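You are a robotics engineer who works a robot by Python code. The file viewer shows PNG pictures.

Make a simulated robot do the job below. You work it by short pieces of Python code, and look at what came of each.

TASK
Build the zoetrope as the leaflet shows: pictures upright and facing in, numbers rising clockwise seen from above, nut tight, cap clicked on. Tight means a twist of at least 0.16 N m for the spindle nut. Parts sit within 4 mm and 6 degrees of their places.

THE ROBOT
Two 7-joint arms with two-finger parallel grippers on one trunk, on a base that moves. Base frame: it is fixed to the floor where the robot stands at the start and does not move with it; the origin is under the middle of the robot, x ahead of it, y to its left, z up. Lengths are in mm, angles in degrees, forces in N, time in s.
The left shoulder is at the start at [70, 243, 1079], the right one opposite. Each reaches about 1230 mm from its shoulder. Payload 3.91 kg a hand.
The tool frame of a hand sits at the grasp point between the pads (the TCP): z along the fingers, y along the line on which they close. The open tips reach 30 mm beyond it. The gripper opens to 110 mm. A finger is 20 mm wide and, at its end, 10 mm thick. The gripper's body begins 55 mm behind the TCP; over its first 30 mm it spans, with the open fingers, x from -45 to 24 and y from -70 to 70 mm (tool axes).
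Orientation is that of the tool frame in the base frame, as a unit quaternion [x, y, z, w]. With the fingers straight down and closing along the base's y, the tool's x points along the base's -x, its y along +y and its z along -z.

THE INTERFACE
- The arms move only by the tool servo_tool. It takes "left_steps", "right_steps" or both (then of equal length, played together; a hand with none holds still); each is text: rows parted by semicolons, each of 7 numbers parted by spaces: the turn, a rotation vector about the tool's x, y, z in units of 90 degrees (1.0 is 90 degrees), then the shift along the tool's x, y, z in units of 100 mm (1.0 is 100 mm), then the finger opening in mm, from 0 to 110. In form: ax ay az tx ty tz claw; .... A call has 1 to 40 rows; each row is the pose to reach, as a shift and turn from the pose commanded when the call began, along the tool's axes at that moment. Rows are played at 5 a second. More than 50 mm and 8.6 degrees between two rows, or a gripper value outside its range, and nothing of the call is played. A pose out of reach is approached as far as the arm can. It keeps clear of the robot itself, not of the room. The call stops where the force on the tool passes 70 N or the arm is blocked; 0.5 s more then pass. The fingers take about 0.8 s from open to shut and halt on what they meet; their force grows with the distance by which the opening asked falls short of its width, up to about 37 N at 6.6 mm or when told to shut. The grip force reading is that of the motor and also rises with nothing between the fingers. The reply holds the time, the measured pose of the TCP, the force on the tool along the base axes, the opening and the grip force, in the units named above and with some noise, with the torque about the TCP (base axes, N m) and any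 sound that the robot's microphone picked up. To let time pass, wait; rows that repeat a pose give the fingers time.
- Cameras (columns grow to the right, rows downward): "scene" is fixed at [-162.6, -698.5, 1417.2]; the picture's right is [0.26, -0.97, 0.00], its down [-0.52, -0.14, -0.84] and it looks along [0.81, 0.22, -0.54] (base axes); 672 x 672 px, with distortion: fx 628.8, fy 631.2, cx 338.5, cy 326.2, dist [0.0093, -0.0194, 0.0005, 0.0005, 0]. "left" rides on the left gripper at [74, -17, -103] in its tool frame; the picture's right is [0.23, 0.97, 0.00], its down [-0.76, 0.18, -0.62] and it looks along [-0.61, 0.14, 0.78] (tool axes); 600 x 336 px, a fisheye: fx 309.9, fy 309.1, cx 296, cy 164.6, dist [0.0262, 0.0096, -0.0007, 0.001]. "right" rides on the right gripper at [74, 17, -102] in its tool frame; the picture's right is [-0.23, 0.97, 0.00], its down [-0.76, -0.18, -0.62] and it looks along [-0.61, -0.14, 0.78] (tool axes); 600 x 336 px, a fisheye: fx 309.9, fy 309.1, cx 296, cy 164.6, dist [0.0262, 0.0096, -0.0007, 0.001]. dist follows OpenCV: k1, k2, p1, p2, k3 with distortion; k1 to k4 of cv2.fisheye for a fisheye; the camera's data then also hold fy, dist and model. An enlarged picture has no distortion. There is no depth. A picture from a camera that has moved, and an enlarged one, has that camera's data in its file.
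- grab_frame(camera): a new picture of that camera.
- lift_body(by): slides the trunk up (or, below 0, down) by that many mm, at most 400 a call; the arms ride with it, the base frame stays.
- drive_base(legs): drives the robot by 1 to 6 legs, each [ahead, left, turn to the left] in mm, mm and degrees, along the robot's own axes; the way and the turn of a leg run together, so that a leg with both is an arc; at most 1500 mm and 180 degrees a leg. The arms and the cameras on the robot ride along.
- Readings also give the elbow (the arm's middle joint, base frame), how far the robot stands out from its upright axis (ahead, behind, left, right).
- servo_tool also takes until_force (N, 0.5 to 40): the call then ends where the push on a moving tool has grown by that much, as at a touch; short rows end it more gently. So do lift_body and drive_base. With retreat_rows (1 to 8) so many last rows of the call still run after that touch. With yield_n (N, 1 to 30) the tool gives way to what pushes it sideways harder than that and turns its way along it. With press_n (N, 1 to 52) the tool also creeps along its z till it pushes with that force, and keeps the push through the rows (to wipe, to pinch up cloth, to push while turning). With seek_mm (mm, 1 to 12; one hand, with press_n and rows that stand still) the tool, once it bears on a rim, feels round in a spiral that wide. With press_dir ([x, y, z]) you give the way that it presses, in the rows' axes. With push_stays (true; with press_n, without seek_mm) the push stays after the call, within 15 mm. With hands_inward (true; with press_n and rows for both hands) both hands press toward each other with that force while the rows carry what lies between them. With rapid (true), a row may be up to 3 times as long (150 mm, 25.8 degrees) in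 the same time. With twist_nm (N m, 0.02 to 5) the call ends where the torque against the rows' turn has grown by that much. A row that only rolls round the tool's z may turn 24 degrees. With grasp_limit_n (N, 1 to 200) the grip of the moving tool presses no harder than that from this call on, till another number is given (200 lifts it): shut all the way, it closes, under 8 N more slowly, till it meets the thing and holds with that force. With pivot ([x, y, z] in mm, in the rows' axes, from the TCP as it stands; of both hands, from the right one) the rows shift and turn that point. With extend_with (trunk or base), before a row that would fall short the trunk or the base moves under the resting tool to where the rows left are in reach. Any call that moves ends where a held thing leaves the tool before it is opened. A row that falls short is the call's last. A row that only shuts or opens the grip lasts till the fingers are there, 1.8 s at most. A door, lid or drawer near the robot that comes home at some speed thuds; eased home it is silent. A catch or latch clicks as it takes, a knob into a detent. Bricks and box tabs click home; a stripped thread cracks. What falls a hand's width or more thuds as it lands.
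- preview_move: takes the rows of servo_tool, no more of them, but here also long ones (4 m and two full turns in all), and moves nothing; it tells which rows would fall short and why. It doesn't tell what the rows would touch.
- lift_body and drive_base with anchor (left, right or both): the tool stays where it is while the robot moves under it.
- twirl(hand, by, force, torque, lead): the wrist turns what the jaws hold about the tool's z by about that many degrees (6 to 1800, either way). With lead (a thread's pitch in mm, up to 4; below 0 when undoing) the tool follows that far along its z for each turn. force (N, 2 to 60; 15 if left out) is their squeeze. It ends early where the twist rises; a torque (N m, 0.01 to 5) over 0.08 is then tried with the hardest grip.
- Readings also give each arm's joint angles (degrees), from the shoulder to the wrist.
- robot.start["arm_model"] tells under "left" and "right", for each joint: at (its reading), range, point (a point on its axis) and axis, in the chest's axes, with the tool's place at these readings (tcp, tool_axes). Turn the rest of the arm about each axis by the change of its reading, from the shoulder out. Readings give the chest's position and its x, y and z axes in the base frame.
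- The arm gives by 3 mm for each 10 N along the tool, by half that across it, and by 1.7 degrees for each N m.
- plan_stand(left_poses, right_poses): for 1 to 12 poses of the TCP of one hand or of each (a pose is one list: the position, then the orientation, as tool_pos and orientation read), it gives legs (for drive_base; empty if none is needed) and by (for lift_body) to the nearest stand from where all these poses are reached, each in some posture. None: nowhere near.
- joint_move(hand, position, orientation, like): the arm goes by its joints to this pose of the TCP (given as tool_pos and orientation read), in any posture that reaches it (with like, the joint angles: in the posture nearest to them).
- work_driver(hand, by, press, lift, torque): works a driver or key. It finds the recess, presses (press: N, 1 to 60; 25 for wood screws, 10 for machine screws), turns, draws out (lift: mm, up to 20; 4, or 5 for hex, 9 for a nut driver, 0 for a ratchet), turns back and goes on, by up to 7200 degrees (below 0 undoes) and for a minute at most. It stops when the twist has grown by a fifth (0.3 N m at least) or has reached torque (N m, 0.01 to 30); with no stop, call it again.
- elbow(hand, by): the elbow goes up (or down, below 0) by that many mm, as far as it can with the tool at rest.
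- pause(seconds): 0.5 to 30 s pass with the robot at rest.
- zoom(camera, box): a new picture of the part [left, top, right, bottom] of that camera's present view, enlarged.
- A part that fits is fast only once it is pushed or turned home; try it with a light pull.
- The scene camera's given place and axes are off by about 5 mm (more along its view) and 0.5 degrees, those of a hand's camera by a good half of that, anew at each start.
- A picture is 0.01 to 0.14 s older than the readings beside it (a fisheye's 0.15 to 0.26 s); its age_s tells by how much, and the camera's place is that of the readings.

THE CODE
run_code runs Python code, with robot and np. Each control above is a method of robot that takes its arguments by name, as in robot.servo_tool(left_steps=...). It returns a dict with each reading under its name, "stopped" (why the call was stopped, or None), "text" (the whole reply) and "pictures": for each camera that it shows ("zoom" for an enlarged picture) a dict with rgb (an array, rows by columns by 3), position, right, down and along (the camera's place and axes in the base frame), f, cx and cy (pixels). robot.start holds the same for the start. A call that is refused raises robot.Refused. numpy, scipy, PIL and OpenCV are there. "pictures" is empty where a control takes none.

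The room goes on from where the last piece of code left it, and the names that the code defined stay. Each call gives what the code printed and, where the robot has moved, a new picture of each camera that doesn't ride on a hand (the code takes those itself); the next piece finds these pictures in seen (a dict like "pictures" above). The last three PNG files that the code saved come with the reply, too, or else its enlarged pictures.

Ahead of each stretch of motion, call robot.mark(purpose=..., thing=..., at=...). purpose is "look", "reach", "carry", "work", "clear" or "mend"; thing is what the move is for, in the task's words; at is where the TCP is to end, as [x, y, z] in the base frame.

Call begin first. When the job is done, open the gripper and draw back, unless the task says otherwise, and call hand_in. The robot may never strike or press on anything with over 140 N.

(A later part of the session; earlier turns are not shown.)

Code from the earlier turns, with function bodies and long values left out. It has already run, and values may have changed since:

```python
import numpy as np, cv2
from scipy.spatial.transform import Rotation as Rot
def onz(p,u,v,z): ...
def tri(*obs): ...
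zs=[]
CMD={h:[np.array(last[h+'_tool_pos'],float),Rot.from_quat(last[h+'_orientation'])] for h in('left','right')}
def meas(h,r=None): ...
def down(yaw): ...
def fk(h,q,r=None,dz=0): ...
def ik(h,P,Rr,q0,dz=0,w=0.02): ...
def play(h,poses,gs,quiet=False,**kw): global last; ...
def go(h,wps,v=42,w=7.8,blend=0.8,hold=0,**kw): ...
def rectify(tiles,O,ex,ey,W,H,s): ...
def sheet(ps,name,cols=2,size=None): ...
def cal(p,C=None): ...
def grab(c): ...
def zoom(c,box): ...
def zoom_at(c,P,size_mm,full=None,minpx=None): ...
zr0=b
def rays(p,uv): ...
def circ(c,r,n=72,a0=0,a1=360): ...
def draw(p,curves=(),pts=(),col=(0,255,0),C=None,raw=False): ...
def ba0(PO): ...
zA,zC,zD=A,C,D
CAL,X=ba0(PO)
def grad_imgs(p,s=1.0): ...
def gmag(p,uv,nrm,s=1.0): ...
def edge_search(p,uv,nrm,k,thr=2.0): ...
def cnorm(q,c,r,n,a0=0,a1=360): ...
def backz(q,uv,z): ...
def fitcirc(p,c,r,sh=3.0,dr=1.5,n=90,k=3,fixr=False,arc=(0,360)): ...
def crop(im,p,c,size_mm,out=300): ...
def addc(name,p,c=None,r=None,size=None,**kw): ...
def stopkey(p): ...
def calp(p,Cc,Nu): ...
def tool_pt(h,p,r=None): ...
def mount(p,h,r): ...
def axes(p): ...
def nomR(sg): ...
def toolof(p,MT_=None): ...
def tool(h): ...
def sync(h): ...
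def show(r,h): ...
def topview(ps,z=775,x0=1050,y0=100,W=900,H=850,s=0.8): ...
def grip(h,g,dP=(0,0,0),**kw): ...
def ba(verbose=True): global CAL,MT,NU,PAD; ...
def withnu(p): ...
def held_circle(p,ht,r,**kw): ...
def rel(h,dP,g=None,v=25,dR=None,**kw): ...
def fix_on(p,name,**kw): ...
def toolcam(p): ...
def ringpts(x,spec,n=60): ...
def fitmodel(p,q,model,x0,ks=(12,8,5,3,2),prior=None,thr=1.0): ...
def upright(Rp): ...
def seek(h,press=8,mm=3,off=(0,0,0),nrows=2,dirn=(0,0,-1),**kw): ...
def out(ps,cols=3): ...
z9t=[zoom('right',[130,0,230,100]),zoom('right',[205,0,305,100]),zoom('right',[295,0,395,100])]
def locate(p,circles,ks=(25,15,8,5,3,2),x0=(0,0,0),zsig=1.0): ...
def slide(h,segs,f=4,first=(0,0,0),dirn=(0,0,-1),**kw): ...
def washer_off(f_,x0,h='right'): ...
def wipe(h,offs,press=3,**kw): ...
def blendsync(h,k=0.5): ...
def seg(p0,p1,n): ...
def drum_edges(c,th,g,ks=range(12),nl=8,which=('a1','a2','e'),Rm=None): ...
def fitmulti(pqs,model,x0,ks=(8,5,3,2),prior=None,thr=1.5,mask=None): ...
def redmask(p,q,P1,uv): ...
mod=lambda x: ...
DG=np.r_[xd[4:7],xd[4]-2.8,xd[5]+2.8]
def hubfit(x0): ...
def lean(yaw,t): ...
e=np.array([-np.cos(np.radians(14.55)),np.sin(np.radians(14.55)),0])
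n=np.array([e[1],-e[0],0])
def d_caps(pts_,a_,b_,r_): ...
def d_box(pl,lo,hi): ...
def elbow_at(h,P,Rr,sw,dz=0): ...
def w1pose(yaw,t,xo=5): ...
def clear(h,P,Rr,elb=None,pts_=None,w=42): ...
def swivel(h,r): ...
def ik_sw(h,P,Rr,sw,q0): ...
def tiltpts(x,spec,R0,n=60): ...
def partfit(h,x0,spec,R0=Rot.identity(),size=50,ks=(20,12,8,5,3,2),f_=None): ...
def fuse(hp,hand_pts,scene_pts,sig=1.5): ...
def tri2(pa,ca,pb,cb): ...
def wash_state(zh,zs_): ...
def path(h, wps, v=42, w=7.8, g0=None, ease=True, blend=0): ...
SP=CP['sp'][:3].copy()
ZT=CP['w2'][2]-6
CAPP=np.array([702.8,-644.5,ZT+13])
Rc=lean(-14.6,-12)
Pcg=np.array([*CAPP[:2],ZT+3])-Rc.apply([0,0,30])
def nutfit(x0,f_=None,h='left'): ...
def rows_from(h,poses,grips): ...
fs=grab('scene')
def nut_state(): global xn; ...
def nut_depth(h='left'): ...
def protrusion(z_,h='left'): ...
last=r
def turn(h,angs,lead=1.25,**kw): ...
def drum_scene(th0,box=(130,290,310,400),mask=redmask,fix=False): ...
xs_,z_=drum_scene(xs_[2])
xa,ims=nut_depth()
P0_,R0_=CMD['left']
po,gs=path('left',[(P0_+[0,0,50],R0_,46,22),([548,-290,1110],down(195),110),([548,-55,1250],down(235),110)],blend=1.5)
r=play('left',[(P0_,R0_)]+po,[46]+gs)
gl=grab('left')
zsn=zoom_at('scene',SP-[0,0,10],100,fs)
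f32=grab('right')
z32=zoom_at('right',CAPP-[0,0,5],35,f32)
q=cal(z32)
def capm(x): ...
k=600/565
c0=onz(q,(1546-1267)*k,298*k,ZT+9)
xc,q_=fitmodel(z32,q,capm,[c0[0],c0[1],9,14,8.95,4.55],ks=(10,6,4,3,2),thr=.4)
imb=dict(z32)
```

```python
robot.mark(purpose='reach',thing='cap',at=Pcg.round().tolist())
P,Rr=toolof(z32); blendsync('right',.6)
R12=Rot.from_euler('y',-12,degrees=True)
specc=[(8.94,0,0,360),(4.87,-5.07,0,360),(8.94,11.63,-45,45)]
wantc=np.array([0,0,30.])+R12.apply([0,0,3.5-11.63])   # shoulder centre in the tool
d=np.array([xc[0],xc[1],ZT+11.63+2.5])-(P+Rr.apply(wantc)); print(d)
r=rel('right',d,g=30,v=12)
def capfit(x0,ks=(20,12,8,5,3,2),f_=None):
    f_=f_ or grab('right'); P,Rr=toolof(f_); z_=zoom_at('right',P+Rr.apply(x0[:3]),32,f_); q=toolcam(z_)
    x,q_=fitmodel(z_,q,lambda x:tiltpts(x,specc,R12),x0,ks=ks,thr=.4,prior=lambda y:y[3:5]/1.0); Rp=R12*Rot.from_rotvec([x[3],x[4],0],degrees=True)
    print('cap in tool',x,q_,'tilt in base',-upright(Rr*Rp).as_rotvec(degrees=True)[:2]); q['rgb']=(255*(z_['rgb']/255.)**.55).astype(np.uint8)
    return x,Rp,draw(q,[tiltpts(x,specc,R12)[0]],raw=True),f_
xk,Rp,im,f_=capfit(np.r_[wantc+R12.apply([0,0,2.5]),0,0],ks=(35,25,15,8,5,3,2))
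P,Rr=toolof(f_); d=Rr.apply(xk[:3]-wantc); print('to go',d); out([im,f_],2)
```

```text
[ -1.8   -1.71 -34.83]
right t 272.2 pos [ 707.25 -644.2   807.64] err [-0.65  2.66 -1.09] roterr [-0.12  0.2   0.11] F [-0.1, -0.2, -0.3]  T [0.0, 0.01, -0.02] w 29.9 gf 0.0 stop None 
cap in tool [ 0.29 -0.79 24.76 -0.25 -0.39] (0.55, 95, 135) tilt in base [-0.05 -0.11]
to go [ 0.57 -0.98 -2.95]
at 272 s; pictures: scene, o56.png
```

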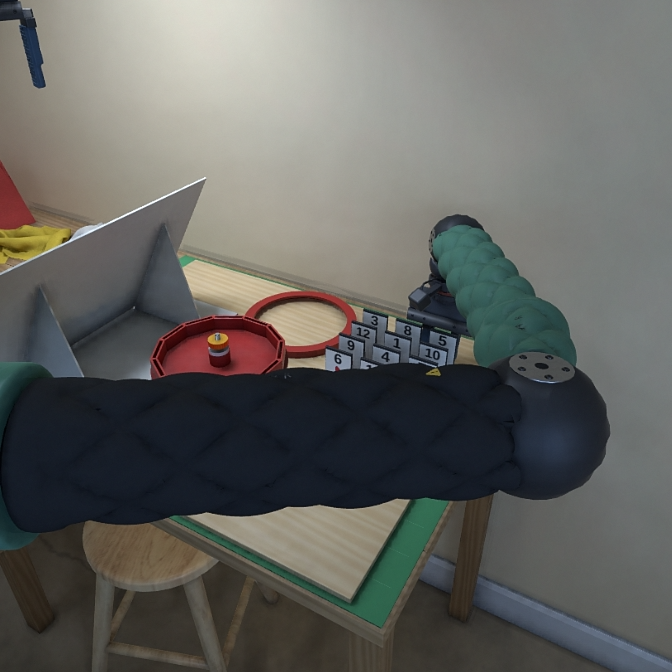

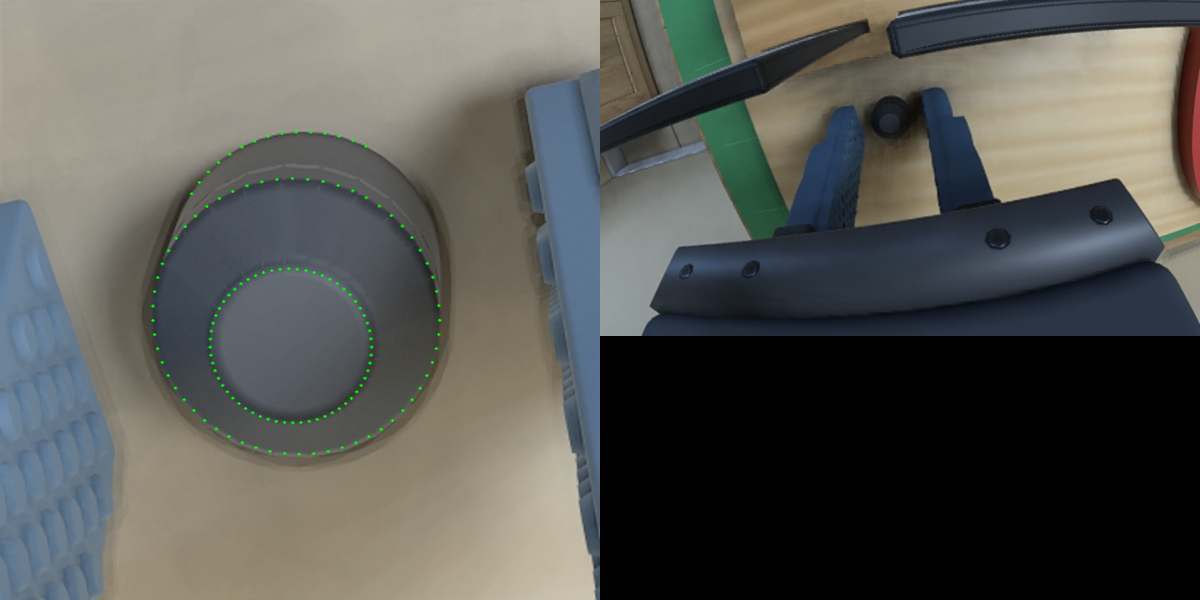

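```python
P0_,R0_=CMD['right']; d=d+[0,0,.3]
r=play('right',[(P0_+d,R0_)]*3,[25,24,0],grasp_limit_n=200)
xk,Rp,im,f_=capfit(np.r_[wantc,0,0]); ims=[im]
if 14<r['right_width']<19:
    blendsync('right',.4); P0_=CMD['right'][0]; Rs=lean(15,-12); hb=xk[:3]+Rp.apply([0,0,11.63]); T=SP+[0,0,30]-Rs.apply(hb)
    robot.mark(purpose='carry',thing='cap',at=(T-[0,0,39]).round().tolist())
    r=go('right',[(P0_+[1,0,25],Rc,0,14),(P0_+[5,-1,150],Rc,0,30),(T+[25,-50,32],lean(10,-12),0,38),(T+[0,0,22],Rs,0,22),(T,Rs,0,12)],blend=.8); print(r['right_joint angles'],r['right_elbow'])
    xk,Rp,im,f33=capfit(xk,ks=(8,5,3,2)); z33=zoom_at('right',SP-[0,0,5],45,f33); zs33=zoom_at('scene',SP+[0,0,20],100,fs); ims=[im,z33,zs33]
out(ims)
```

```text
right t 273.1 pos [ 707.71 -645.69  804.46] err [-0.76  2.15 -1.62] roterr [0.11 0.28 0.17] F [0.5, -0.2, 0.2] [0.01, 0.02, -0.33] T [0.01, -0.01, 0.01] w 17.2 gf 37.4 stop None 
cap in tool [ 1.76 -0.08 22.   -0.14 -0.35] (0.54, 78, 135) tilt in base [0.08 0.04]
right t 277.7 pos [ 552.48 -329.07  962.42] err [-1.48  1.32  1.53] roterr [-0.12 -0.01 -0.  ] F [-0.6, 0.5, 1.1]  T [0.03, 0.01, 0.02] w 16.7 gf 36.4 stop None 
[98.1, 68.0, -89.9, 127.9, 105.3, -102.5, 46.4] [306.1, -727.6, 1111.1]
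cap in tool [ 2.04  0.04 21.35  0.16 -0.53] (0.54, 87, 135) tilt in base [-0.14 -0.57]
at 278 s; pictures: scene, o57.png
```

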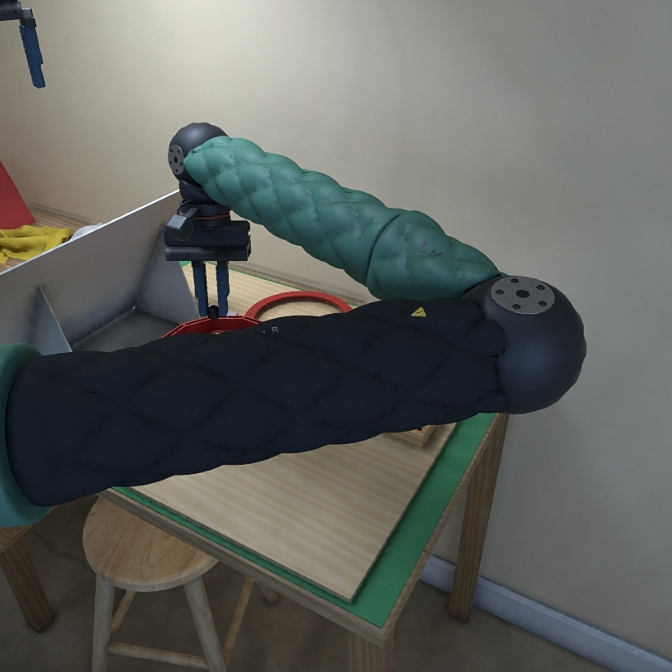

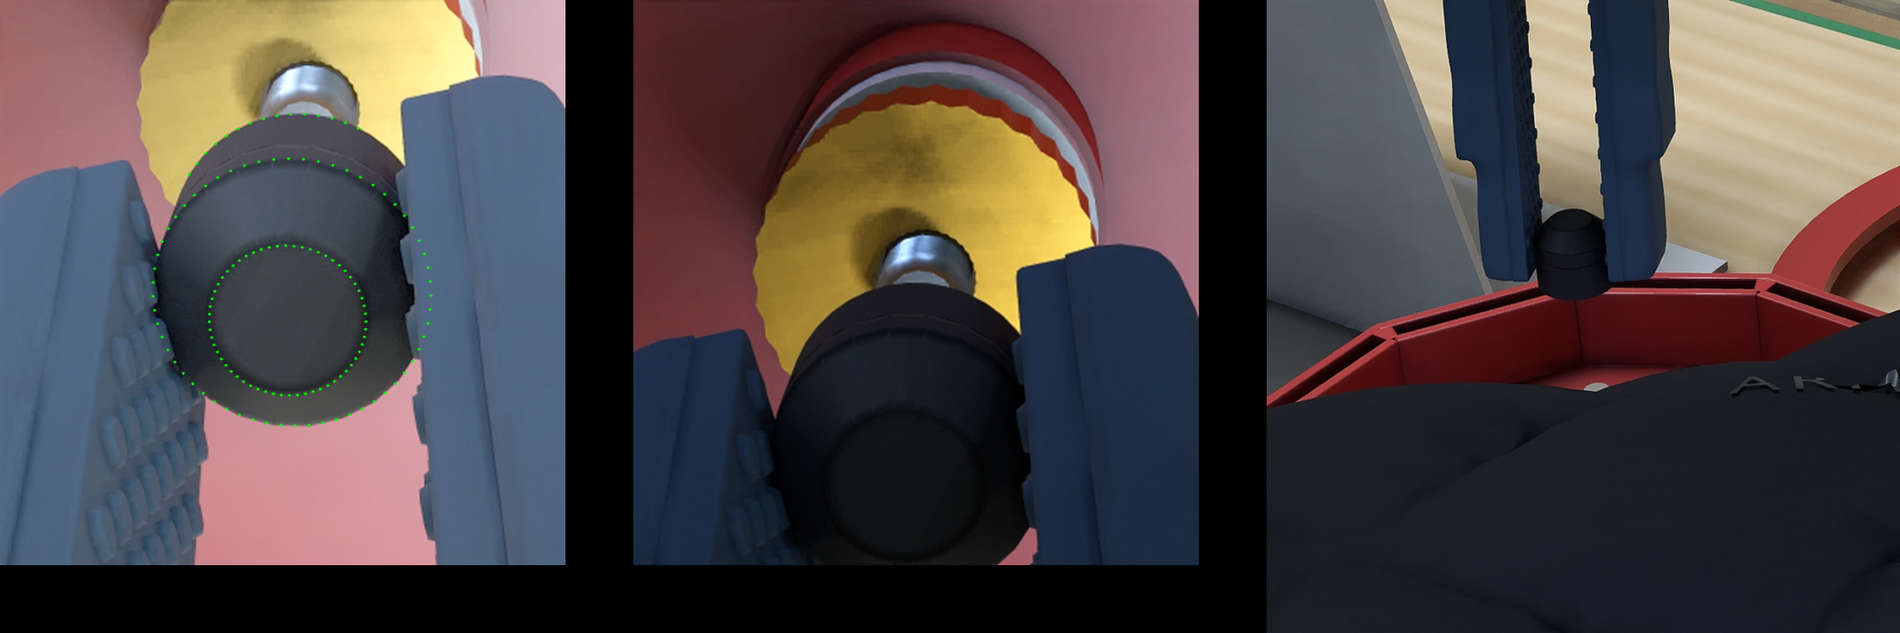

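```python
NT=np.array([*SP[:2],SP[2]-9.1])
def nutloc(z_,arc=(95,270)):
    q=cal(z_); P,Rr=toolof(z_)
    x,q_=fitmodel(z_,q,lambda x:(circ(NT+[x[0],x[1],0],14.75,120,*arc),circ(NT+[x[0],x[1],0],14.75,120,arc[0]+.1,arc[1]+.1)),[0,0],ks=(20,14,10,7,5)); return NT+[x[0],x[1],0],q_,draw(z_,[circ(NT+[x[0],x[1],0],14.75,60,*arc)])
cn,q_,im=nutloc(z33); P,Rr=toolof(z33); print(cn-NT,q_)
ck,_,Ek,q1=fitcirc(zs33,P+Rr.apply(xk[:3]+Rp.apply([0,0,11.63])),8.94,sh=3,fixr=True,arc=(140,275)); print(ck,q1)
hb=xk[:3]+Rp.apply([0,0,11.63])
P,Rr=fuse(z33,[(cn,NT)],[(ck,hb)]); d=SP+[0,0,2.5]-(P+Rr.apply(hb)); print(d)
r=rel('right',d,v=10)
f34=grab('right'); z34=zoom_at('right',SP-[0,0,5],45,f34); cn,q_,im2=nutloc(z34,(105,255)); P,Rr=toolof(z34); print(cn-NT,q_)
P,Rr=fuse(z34,[(cn,NT)],[]); off=P+Rr.apply(hb)-SP; print('cap bottom - tip',off)
out([im,draw(zs33,pts=Ek),im2,zoom_at('left',SP,70)],4)
```

```text
[-0.65  0.01  0.  ] (0.65, 57, 120)
[ 544.92 -332.4   930.33] (0.092, 79)
shift [ 1.08 -0.13 -1.74] res 1.2
[  0.51  -1.15 -27.99]
right t 279.2 pos [ 554.07 -332.22  932.87] err [-0.39 -0.67 -0.02] roterr [-0.17  0.04  0.06] F [-0.3, 0.2, 1.4]  T [0.01, 0.02, 0.04] w 16.7 gf 37.2 stop None 
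[-0.4  -0.64  0.  ] (0.69, 42, 120)
shift [0.37 0.64 0.09] res 0.4
cap bottom - tip [ 0.35 -1.25  2.78]
at 279 s; pictures: scene, o58.png
```

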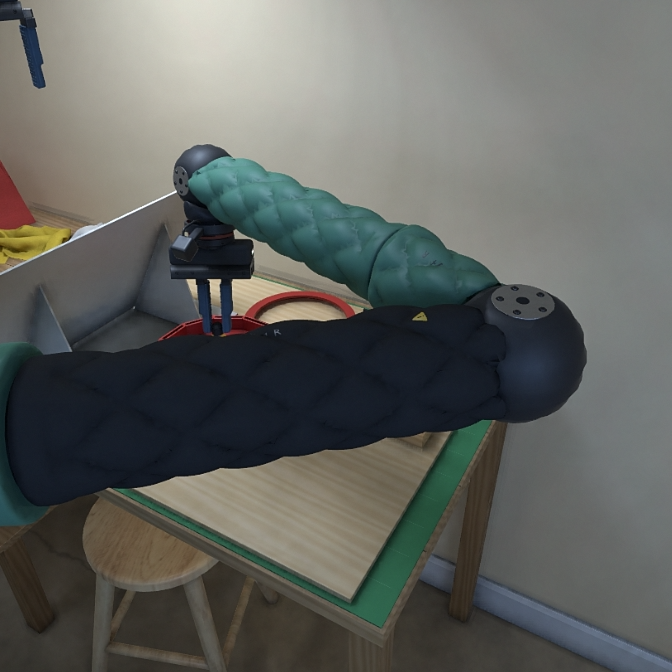

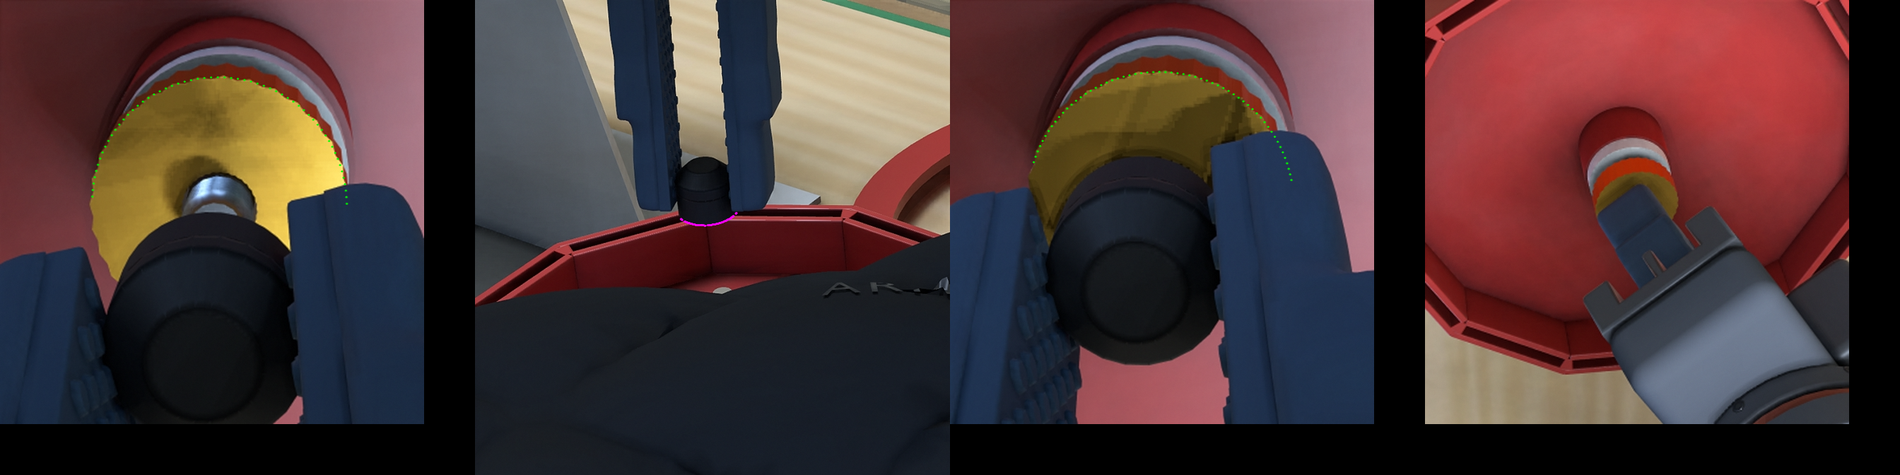

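```python
r=rel('right',[-0.3,1.2,-1.2],v=3)
f34=grab('right'); z34=zoom_at('right',SP-[0,0,5],45,f34); cn,q_,im2=nutloc(z34,(105,235)); P,Rr=fuse(z34,[(cn,NT)],[]); off=P+Rr.apply(hb)-SP; print('cap bottom - tip',off)
robot.mark(purpose='work',thing='cap',at=(P-[0,0,11]).round().tolist())
z0=last['right_tool_pos'][2]
r=seek('right',20,2.5,off=[-off[0]*.7,-off[1]*.7,0]); print('sank',z0-r['right_tool_pos'][2]); print(r['text'].split('chest axes')[1])
xk,Rp,im,f35=capfit(xk,ks=(12,8,5,3,2)); z35=zoom_at('right',SP-[0,0,5],45,f35)
out([im,z35,zoom_at('left',SP,50)])
```

```text
right t 279.8 pos [ 553.04 -330.25  930.91] err [-1.12  0.1  -0.78] roterr [-0.16  0.11  0.02] F [0.5, -0.6, 0.6]  T [0.02, -0.01, -0.01] w 16.7 gf 37.1 stop None 
shift [ 1.01 -0.78  0.32] res 0.7
cap bottom - tip [-0.08 -0.69  1.06]
right t 283.2 pos [ 555.15 -330.81  922.93] err [ 0.94 -0.95 -8.76] roterr [-0.08  0.74 -0.13] F [-0.3, 1.7, 2.2] [-1.22, -0.99, 8.13] T [-0.11, 0.03, 0.01] w 16.8 gf 37.2 stop stopped in row 2 (right hand): it sank and bears again, or is held from two sides; the commanded pose is now the measured one ['heard: snap', 'stopped in row 2 (right hand): it sank and bears again, or is held from two sides; the commanded pose is now the measured one']
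sank 7.7000000000000455
: [[1.0, 0.0001, -0.0074], [-0.0001, 1.0, 0.0028], [0.0074, -0.0028, 1.0]]
heard: snap
stopped in row 2 (right hand): it sank and bears again, or is held from two sides; the commanded pose is now the measured one
cap in tool [ 2.17  0.08 21.15  0.42 -1.24] (0.49, 78, 135) tilt in base [-0.17 -0.56]
at 283 s; pictures: scene, o59.png
```

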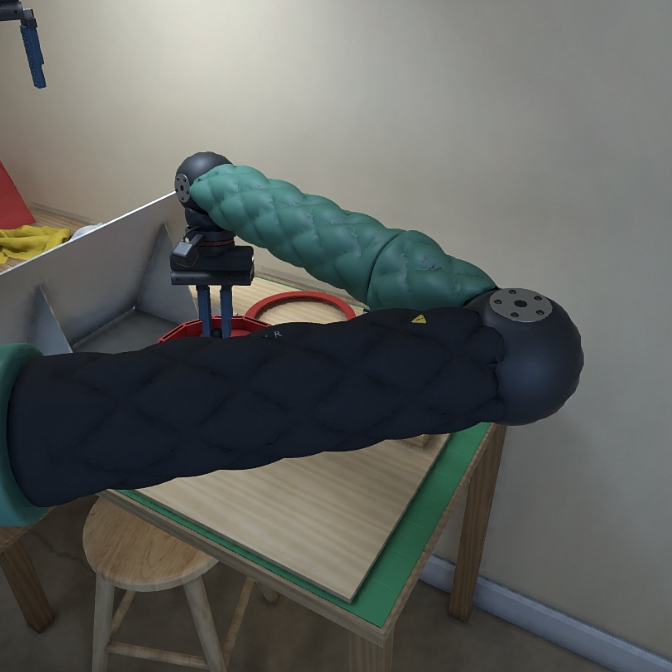

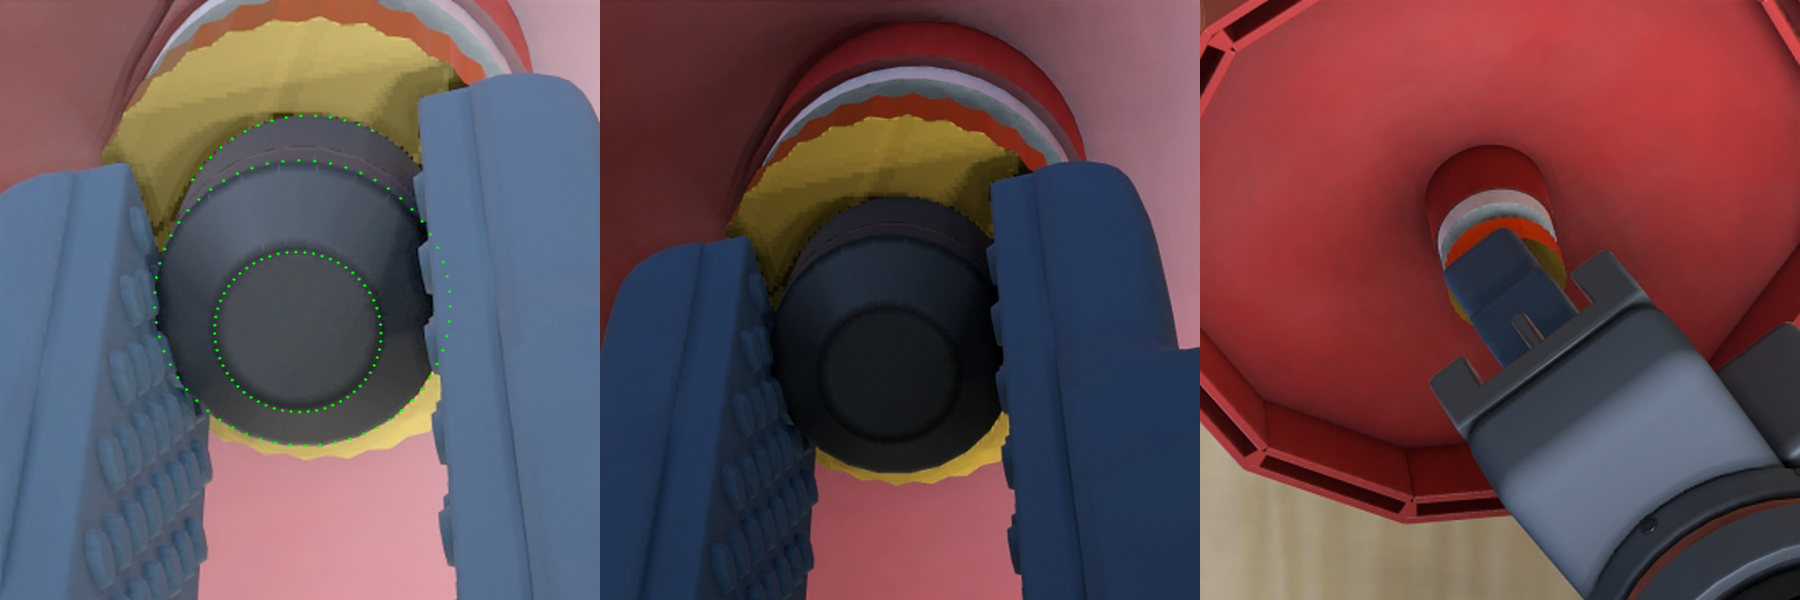

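```python
r=slide('right',[(4,0.4)],f=4.5,dirn=(0,0,1)); print(r['text'].split('chest axes')[1])
z36=zoom_at('right',SP-[0,0,5],45); cn,q_,im2=nutloc(z36,(105,235)); P,Rr=fuse(z36,[(cn,NT)],[]); print('cap bottom - tip',P+Rr.apply(xk[:3]+Rp.apply([0,0,11.63]))-SP)
out([z35,z36],2)
```

```text
went 0.0 of 4.0 right t 284.6 pos [ 554.1  -330.58  921.72] err [-1.05  0.24 -1.21] roterr [-0.2   0.02 -0.07] F [-0.1, 1.3, -2.1]  T [-0.08, -0.01, -0.04] w 16.8 gf 37.1 stop stopped in row 4 (right hand): the force on the tool changed by as much as was asked; the  
: [[1.0, 0.0001, -0.0076], [-0.0001, 1.0, 0.0028], [0.0076, -0.0028, 1.0]]
stopped in row 4 (right hand): the force on the tool changed by as much as was asked; the commanded pose now lies on the row's line, as far along as the tool got
shift [0.44 0.23 0.12] res 0.3
cap bottom - tip [ 0.1  -0.06 -8.04]
at 285 s; pictures: scene, o60.png
```

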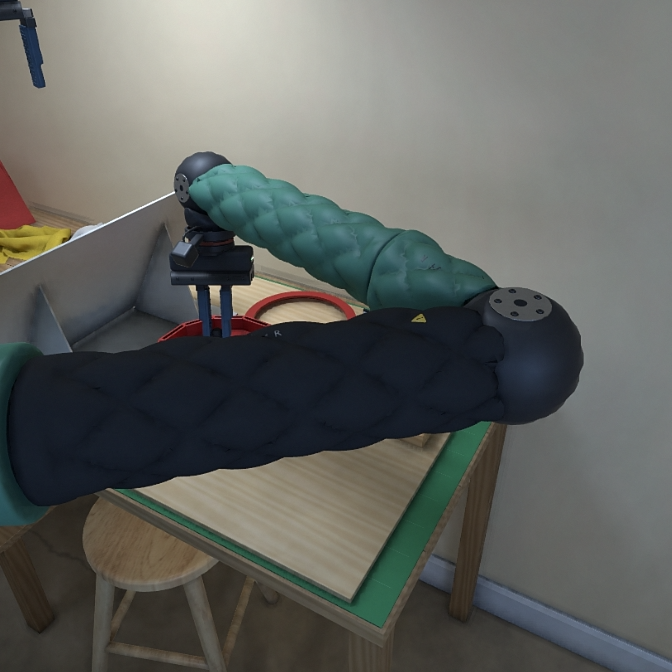

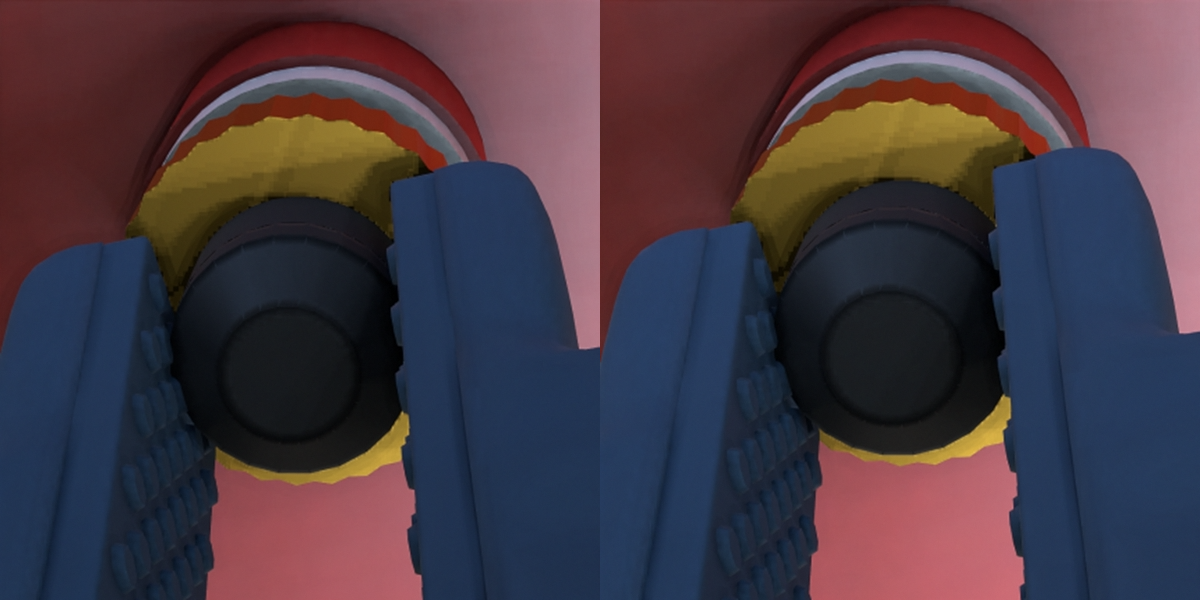

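```python
for k in('c2r','c2l','c5r','c6','c3'): print(k,X[k],((X[k]-X['c2r'])@-e).round(2),((X[k]-X['c2r'])@n).round(2))
# lattice fit on the stored scene and hand pictures (top edges)
LAY=[[2,11,6],[7,4,9],[10,1,12],[5,8,3]]
def rack(x):
    yaw=np.radians(x[3]); u=np.array([np.cos(yaw),np.sin(yaw),0]); t=np.array([-u[1],u[0],0])
    return {LAY[i][j]:np.array(x[:3])+u*x[4]*i+t*x[5]*j for i in range(4) for j in range(3)},u,t
x0=[*(X['c2r']+22*n-2*e),-14.55,39.9,57.5]
C_,u,t=rack(x0)
def top_rect(c,u,t,hw=22,ht=2): 
    L_=[seg(c-ht*u-hw*t,c-ht*u+hw*t,10),seg(c+ht*u-hw*t,c+ht*u+hw*t,10),seg(c-ht*u-hw*t,c+ht*u-hw*t,3),seg(c-ht*u+hw*t,c+ht*u+hw*t,3)]
    return np.vstack([l[0] for l in L_]),np.vstack([l[1] for l in L_])
cur=[top_rect(c,u,t)[0] for c in C_.values()]
out([draw(zs[1],cur),draw(withnu(zr0),cur),draw(withnu(z9t[1]),cur)])
TH=14.1; ORDER=[10,11,12,1,2,3,4,5,6,7,8,9]
q0=last['right_joint angles']
for k in range(12):
    th=TH+30*k; D_=(th+14.55+180)%360-180; yaw=75.45+D_; P=np.array([SP[0]+91.7*np.cos(np.radians(th)),SP[1]+91.7*np.sin(np.radians(th)),956])
    q,er=ik_sw('right',P,down(yaw),3,[98,68,-90,128,95,-90,np.clip(60-yaw,-170,170)]); q2,er2=ik_sw('right',P+[0,0,60],down(yaw),3,q)
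    print(round(th),round(yaw),q.round(),round(er,1),round(er2,1),min(clear('right',P,down(yaw),fk('right',q)[2][3],w=16).values()),min(clear('right',P+[0,0,25],down(yaw),fk('right',q)[2][3],w=16).values()))
```

```text
c2r [ 539.18 -644.71  884.48] 0.0 0.0
c2l [ 549.38 -602.5   884.39] -0.73 43.42
c5r [ 654.92 -675.04  884.52] 119.65 -0.28
c6 [ 576.62 -490.58  884.29] -2.48 158.59
c3 [ 693.82 -520.66  884.58] 118.52 158.92
14 104 [103.  64. -98. 122.  97. -90. -47.] 0.0 0.0 59 59
44 134 [102.  61. -96. 125.  97. -90. -71.] 0.0 0.0 15 15
74 164 [102.  61. -96. 130.  98. -90. -95.] 0.0 0.0 14 14
104 194 [ 103.   63.  -96.  136.   98.  -90. -122.] 0.0 0.0 23 23
134 224 [ 106.   68.  -99.  141.   99.  -89. -152.] 0.0 0.0 36 47
164 254 [  55.   63.  -40.  144.   97. -115. -172.] 41.9 33.6 72 78
194 -76 [ 129.   80. -121.  142.   99.  -89.  136.] 0.0 0.0 110 114
224 -46 [ 140.   82. -134.  138.   99.  -90.   99.] 0.0 0.0 163 166
254 -16 [ 133.   81. -127.  132.   98.  -90.   65.] 0.0 0.0 198 198
284 14 [ 119.   78. -114.  127.   97.  -90.   33.] 0.0 0.0 174 174
314 44 [ 110.   73. -105.  122.   97.  -90.    4.] 0.0 0.0 149 149
344 74 [ 105.   68. -100.  121.   97.  -90.  -22.] 0.0 0.0 132 132
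at 285 s; pictures: o61.png
```

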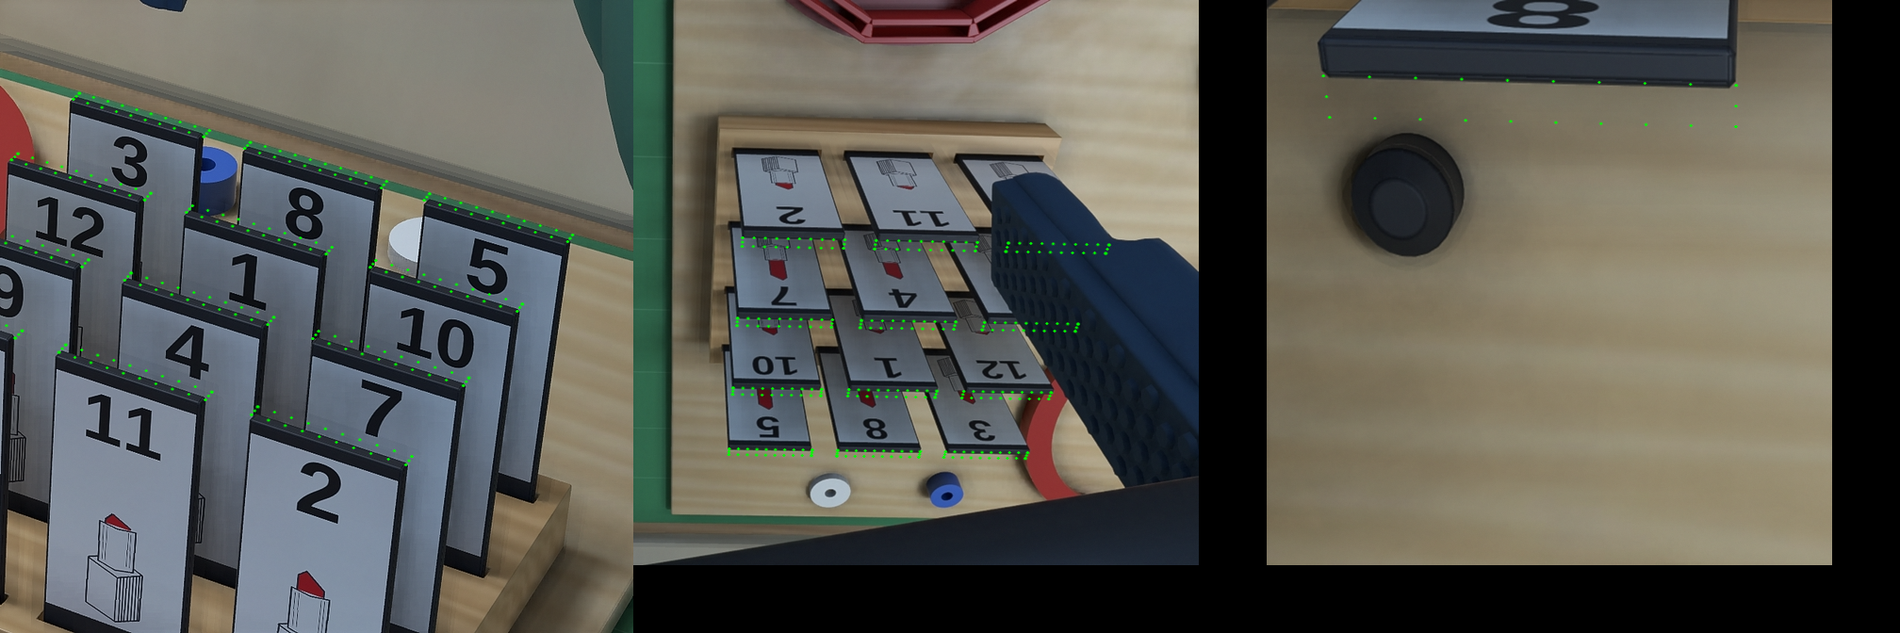

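```python
def rackm(x):
    C_,u,t=rack(x); L_=[seg(c+2*u-19*t,c+2*u+19*t,8) for c in C_.values()]+[seg(c-2*u+s_*22*t-[0,0,3],c-2*u+s_*22*t-[0,0,14],3) for c in C_.values() for s_ in(-1,1)]
    return np.vstack([l[0] for l in L_]),np.vstack([l[1] for l in L_])
x0=np.array([*(X['c2r']+22*n+2*e),-13.9,39.9,57.5])
xr,q_=fitmulti([(p,cal(withnu(p))) for p in(zs[1],zr0,z9t[0],z9t[1],z9t[2],zA)],rackm,x0,ks=(8,5,3,2),thr=3); print(xr,q_)
CRD,uR,tR=rack(xr); YR=xr[3]
cur=[top_rect(c,uR,tR)[0] for c in CRD.values()]
out([draw(zs[1],cur),draw(withnu(zr0),cur),draw(withnu(z9t[1]),cur)])
sync('right'); P0_,R0_=CMD['right']
robot.mark(purpose='clear',thing='cap',at=(P0_+[0,0,40]).round().tolist())
Rk=down(YR+90); c=CRD[10]
po,gs=path('right',[(P0_+[0,0,45],R0_,30,20)],g0=30)
r=play('right',[(P0_,R0_)]+po,[30]+gs)
zc1=zoom_at('right',SP,50); zc2=zoom_at('left',SP,50)
robot.mark(purpose='reach',thing='card 10',at=c.round().tolist())
r=go('right',[([600,-560,975],down(60),24),(c+[0,0,65],Rk,24,30),(c+[0,0,48],Rk,24,16)],blend=1); print(r['right_joint angles'],r['right_elbow'])
f37=grab('right'); z37=zoom_at('right',c,70,f37)
out([zc1,zc2,f37,draw(z37,cur)],2)
```

```text
[ 542.58 -622.5   885.48  -14.72   39.94   57.89] (0.38, 401, 450)
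right t 286.2 pos [ 554.34 -330.93  967.28] err [ 0.24 -0.36  0.56] roterr [ 0.06 -0.07  0.02] F [-0.5, 0.1, -0.2]  T [0.01, -0.02, -0.02] w 29.7 gf 0.1 stop None 
right t 289.0 pos [ 621.49 -643.07  932.13] err [ 1.64 -0.27 -1.35] roterr [0.51 0.02 0.25] F [-0.5, -0.3, 0.1]  T [0.02, -0.02, 0.03] w 24.1 gf 0.0 stop None 
[89.0, 86.8, -84.0, 107.3, 91.6, -94.5, -55.0] [134.7, -779.1, 1083.4]
at 289 s; pictures: scene, o62.png, o63.png
```

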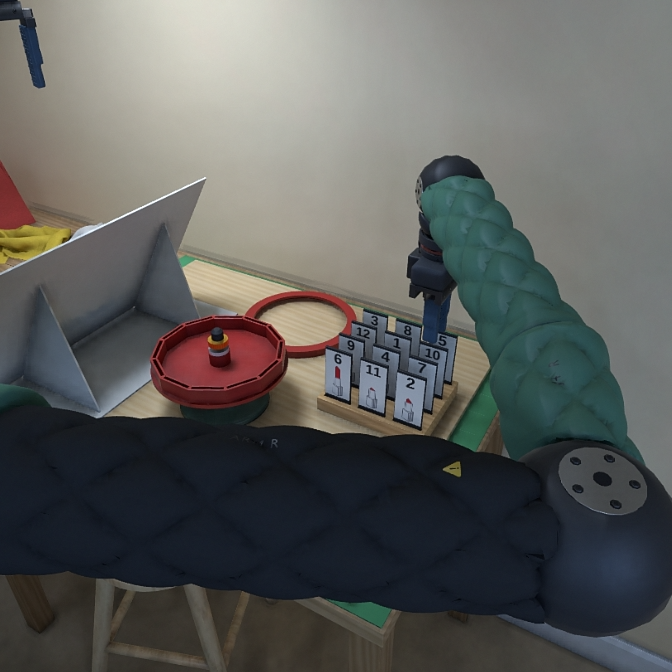

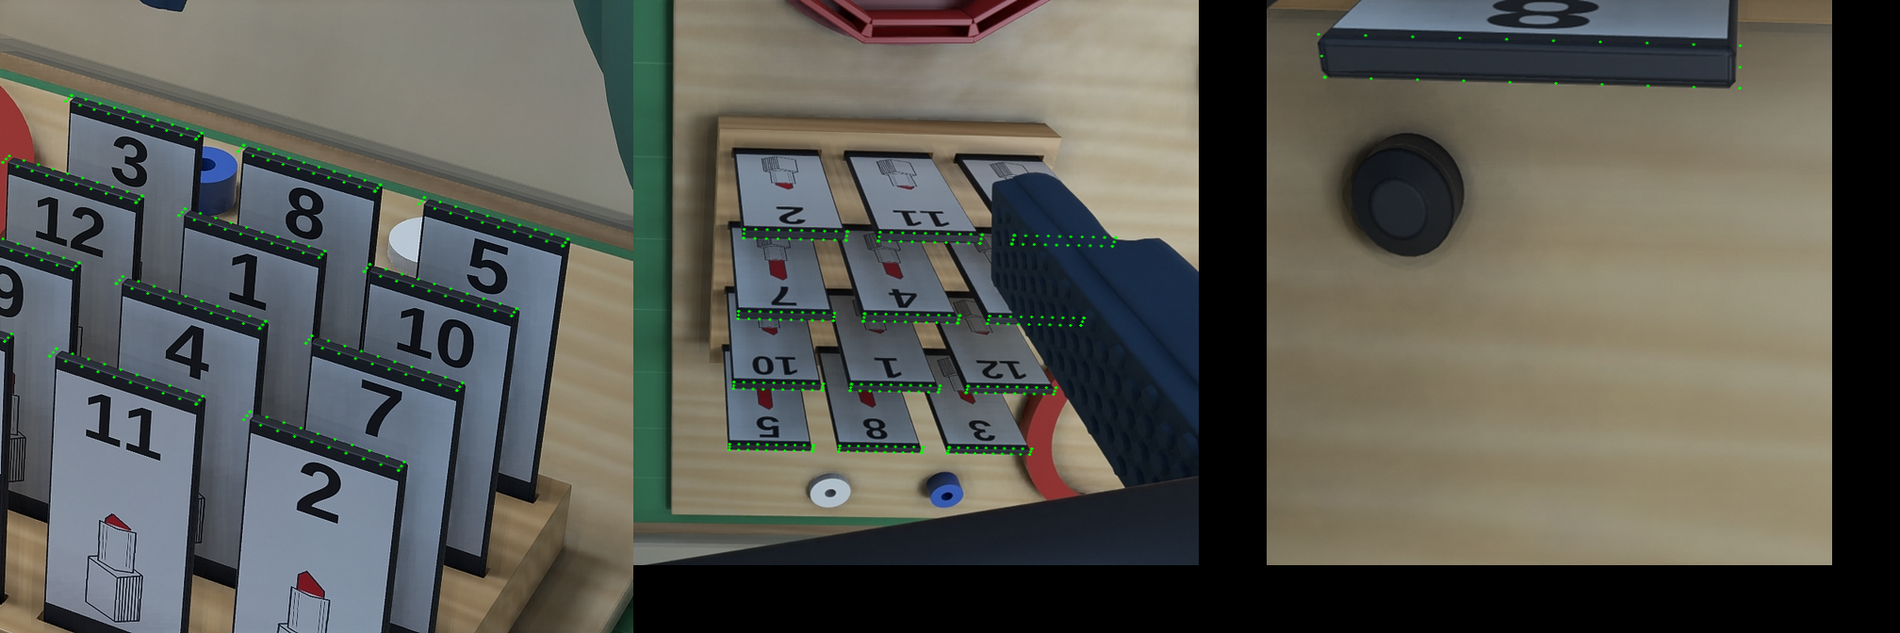

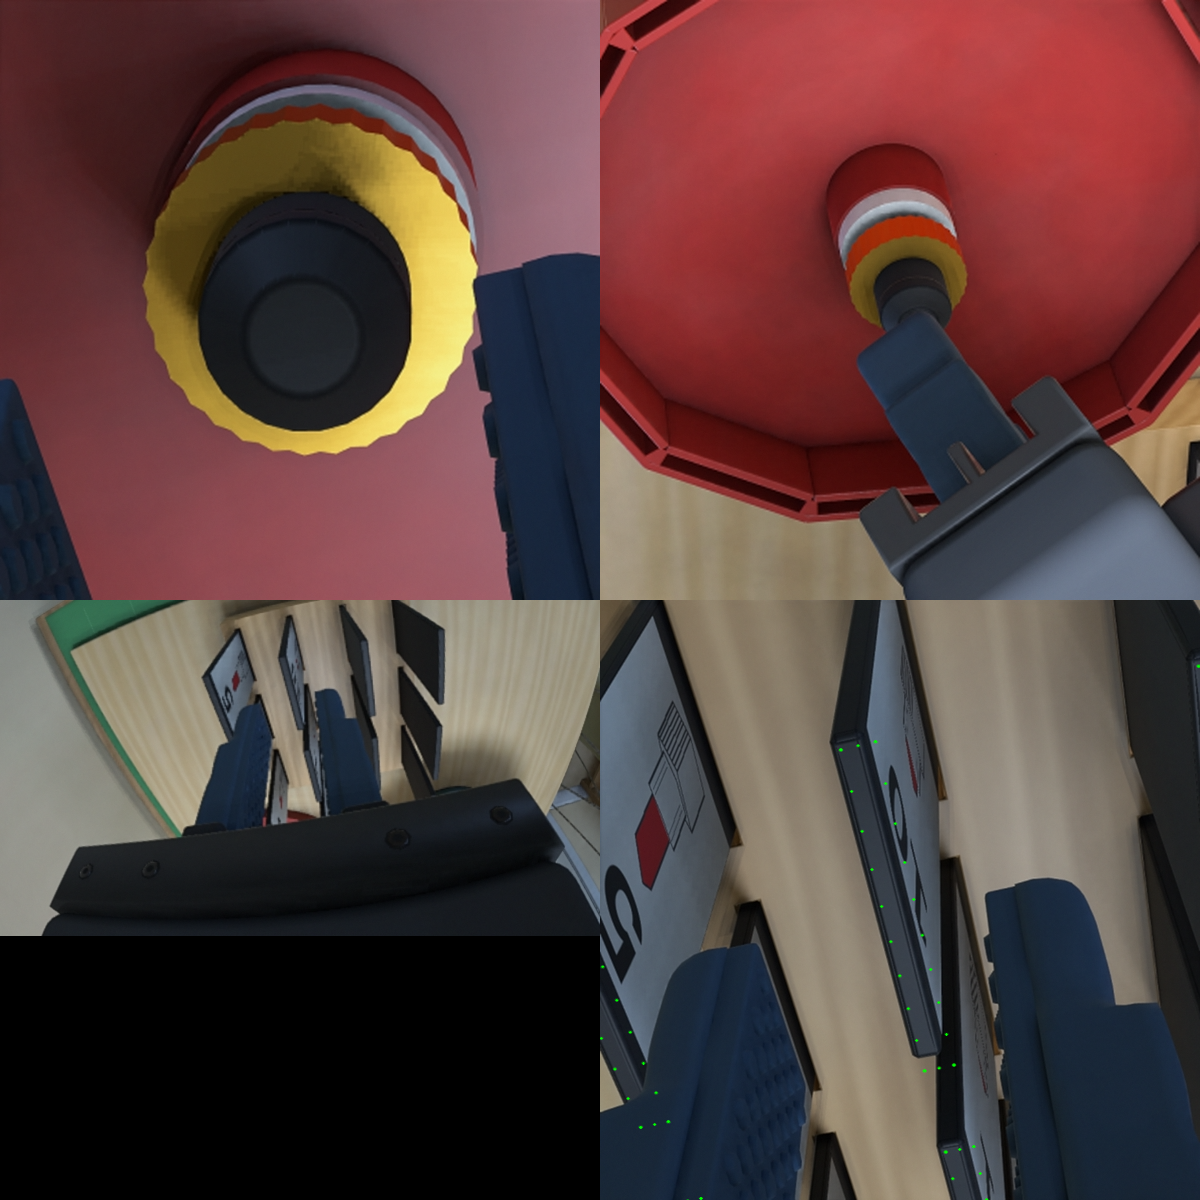

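```python
fs=grab('scene'); zf=zoom('scene',[345,345,445,445]); zA1=zoom('right',[262,5,332,75]); zA2=zoom('right',[258,45,328,115])
def cardpts(pos,Rc_,segs):
    L_=[seg(np.array(a_,float),np.array(b_,float),n_) for a_,b_,n_ in segs]
    return pos+Rc_.apply(np.vstack([l[0] for l in L_])),pos+Rc_.apply(np.vstack([l[1] for l in L_]))
def white(wx,zt_,zb,ht): return [((wx,ht,zt_+2),(wx,ht,zb-2),14),((-wx,ht,zt_+2),(-wx,ht,zb-2),14),((-wx+2,ht,zt_),(wx-2,ht,zt_),8),((-wx+2,ht,zb),(wx-2,ht,zb),8)]
def m2(x):
    return cardpts(np.array([x[0],x[1],x[2]]),Rk*Rot.from_euler('xy',[x[6],x[7]],degrees=True),white(x[3],x[4],x[5],1.75)+[((-19,-1.75,0),(19,-1.75,0),8),((-x[8],1.75,30),(-x[8],1.75,85),8),((x[8],-1.75,45),(x[8],-1.75,85),8)])
res=[]
for k in(2,11):
    x,q_=fitmulti([(zf,cal(zf))],m2,[*CRD[k],20.5,4.5,88,0,0,21.6],ks=(14,10,6,4,2),prior=lambda y:np.r_[(y[:3]-CRD[k])@uR*10,y[6:8]*2],thr=3); print(k,x-np.r_[CRD[k],[0]*6],q_); res.append(m2(x)[0])
out([draw(zf,res),zA1,zA2])
```

```text
2 [-0.3  -1.13  0.06 21.01  3.88 84.   -1.75 -0.08 19.8 ] (0.22, 60, 60)
11 [-0.25 -0.97  0.02 21.03  3.9  83.96 -1.73 -0.03 19.55] (0.23, 60, 60)
at 289 s; pictures: o64.png
```

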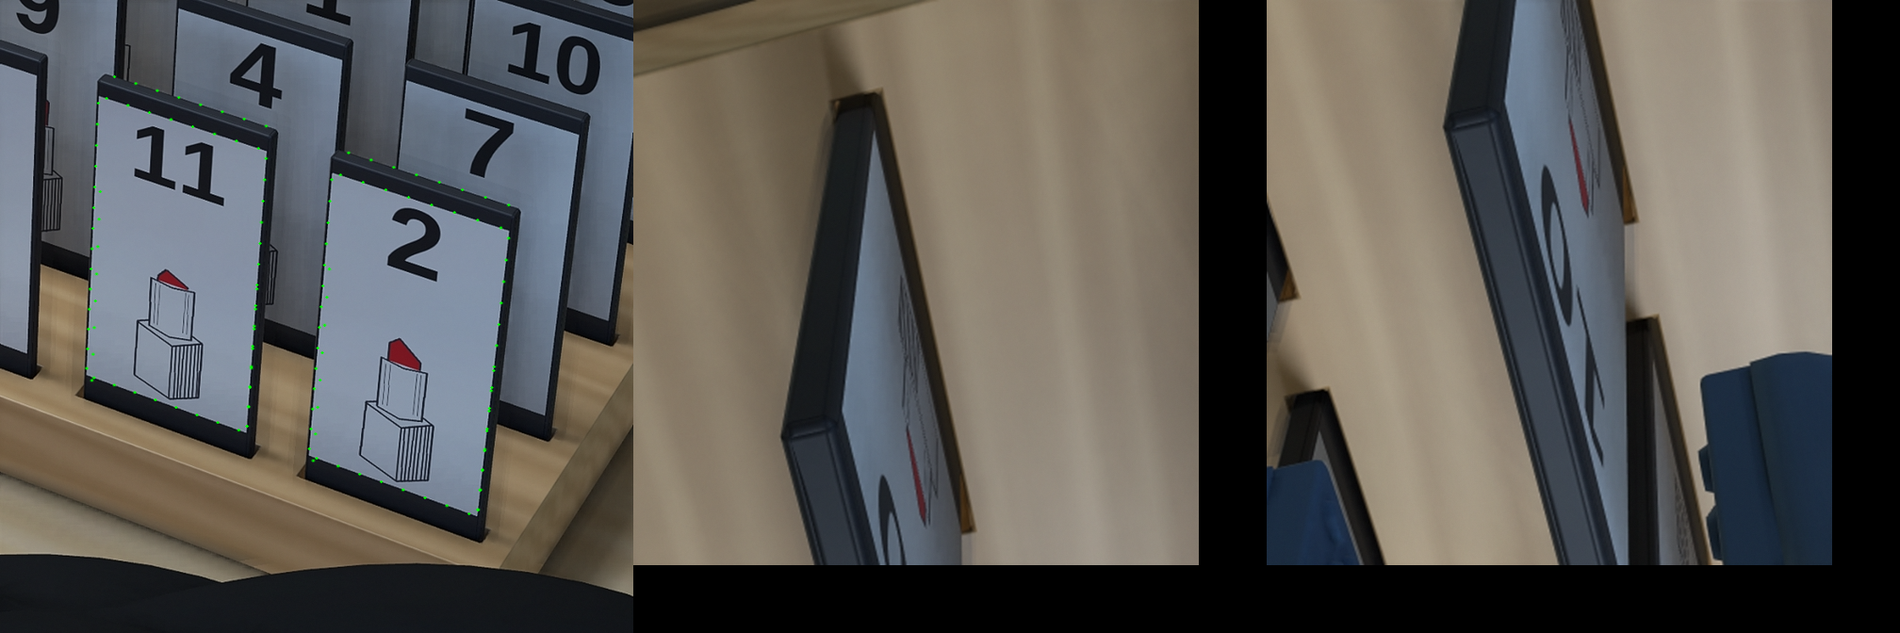

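```python
import inspect
fr=grab('right'); fl=grab('left'); fs=grab('scene')
print(CMD['right'][0],tool('right')[0],meas('right')[0])
for k in sorted(CRD): print(k,CRD[k].round(1))
print(uR,tR,YR)
out([fr,fl,fs],2)
```

```text
[ 619.85 -642.8   933.48] [ 621.49 -643.07  932.13] [ 623.9 -643.   930. ]
1 [ 634.6 -586.8  885.5]
2 [ 542.6 -622.5  885.5]
3 [ 687.9 -541.   885.5]
4 [ 595.9 -576.7  885.5]
5 [ 658.5 -652.9  885.5]
6 [ 572.  -510.5  885.5]
7 [ 581.2 -632.6  885.5]
8 [ 673.2 -597.   885.5]
9 [ 610.6 -520.7  885.5]
10 [ 619.8 -642.8  885.5]
11 [ 557.3 -566.5  885.5]
12 [ 649.3 -530.8  885.5]
[ 0.97 -0.25  0.  ] [0.25 0.97 0.  ] -14.7155634156063
at 289 s; pictures: o65.png
```

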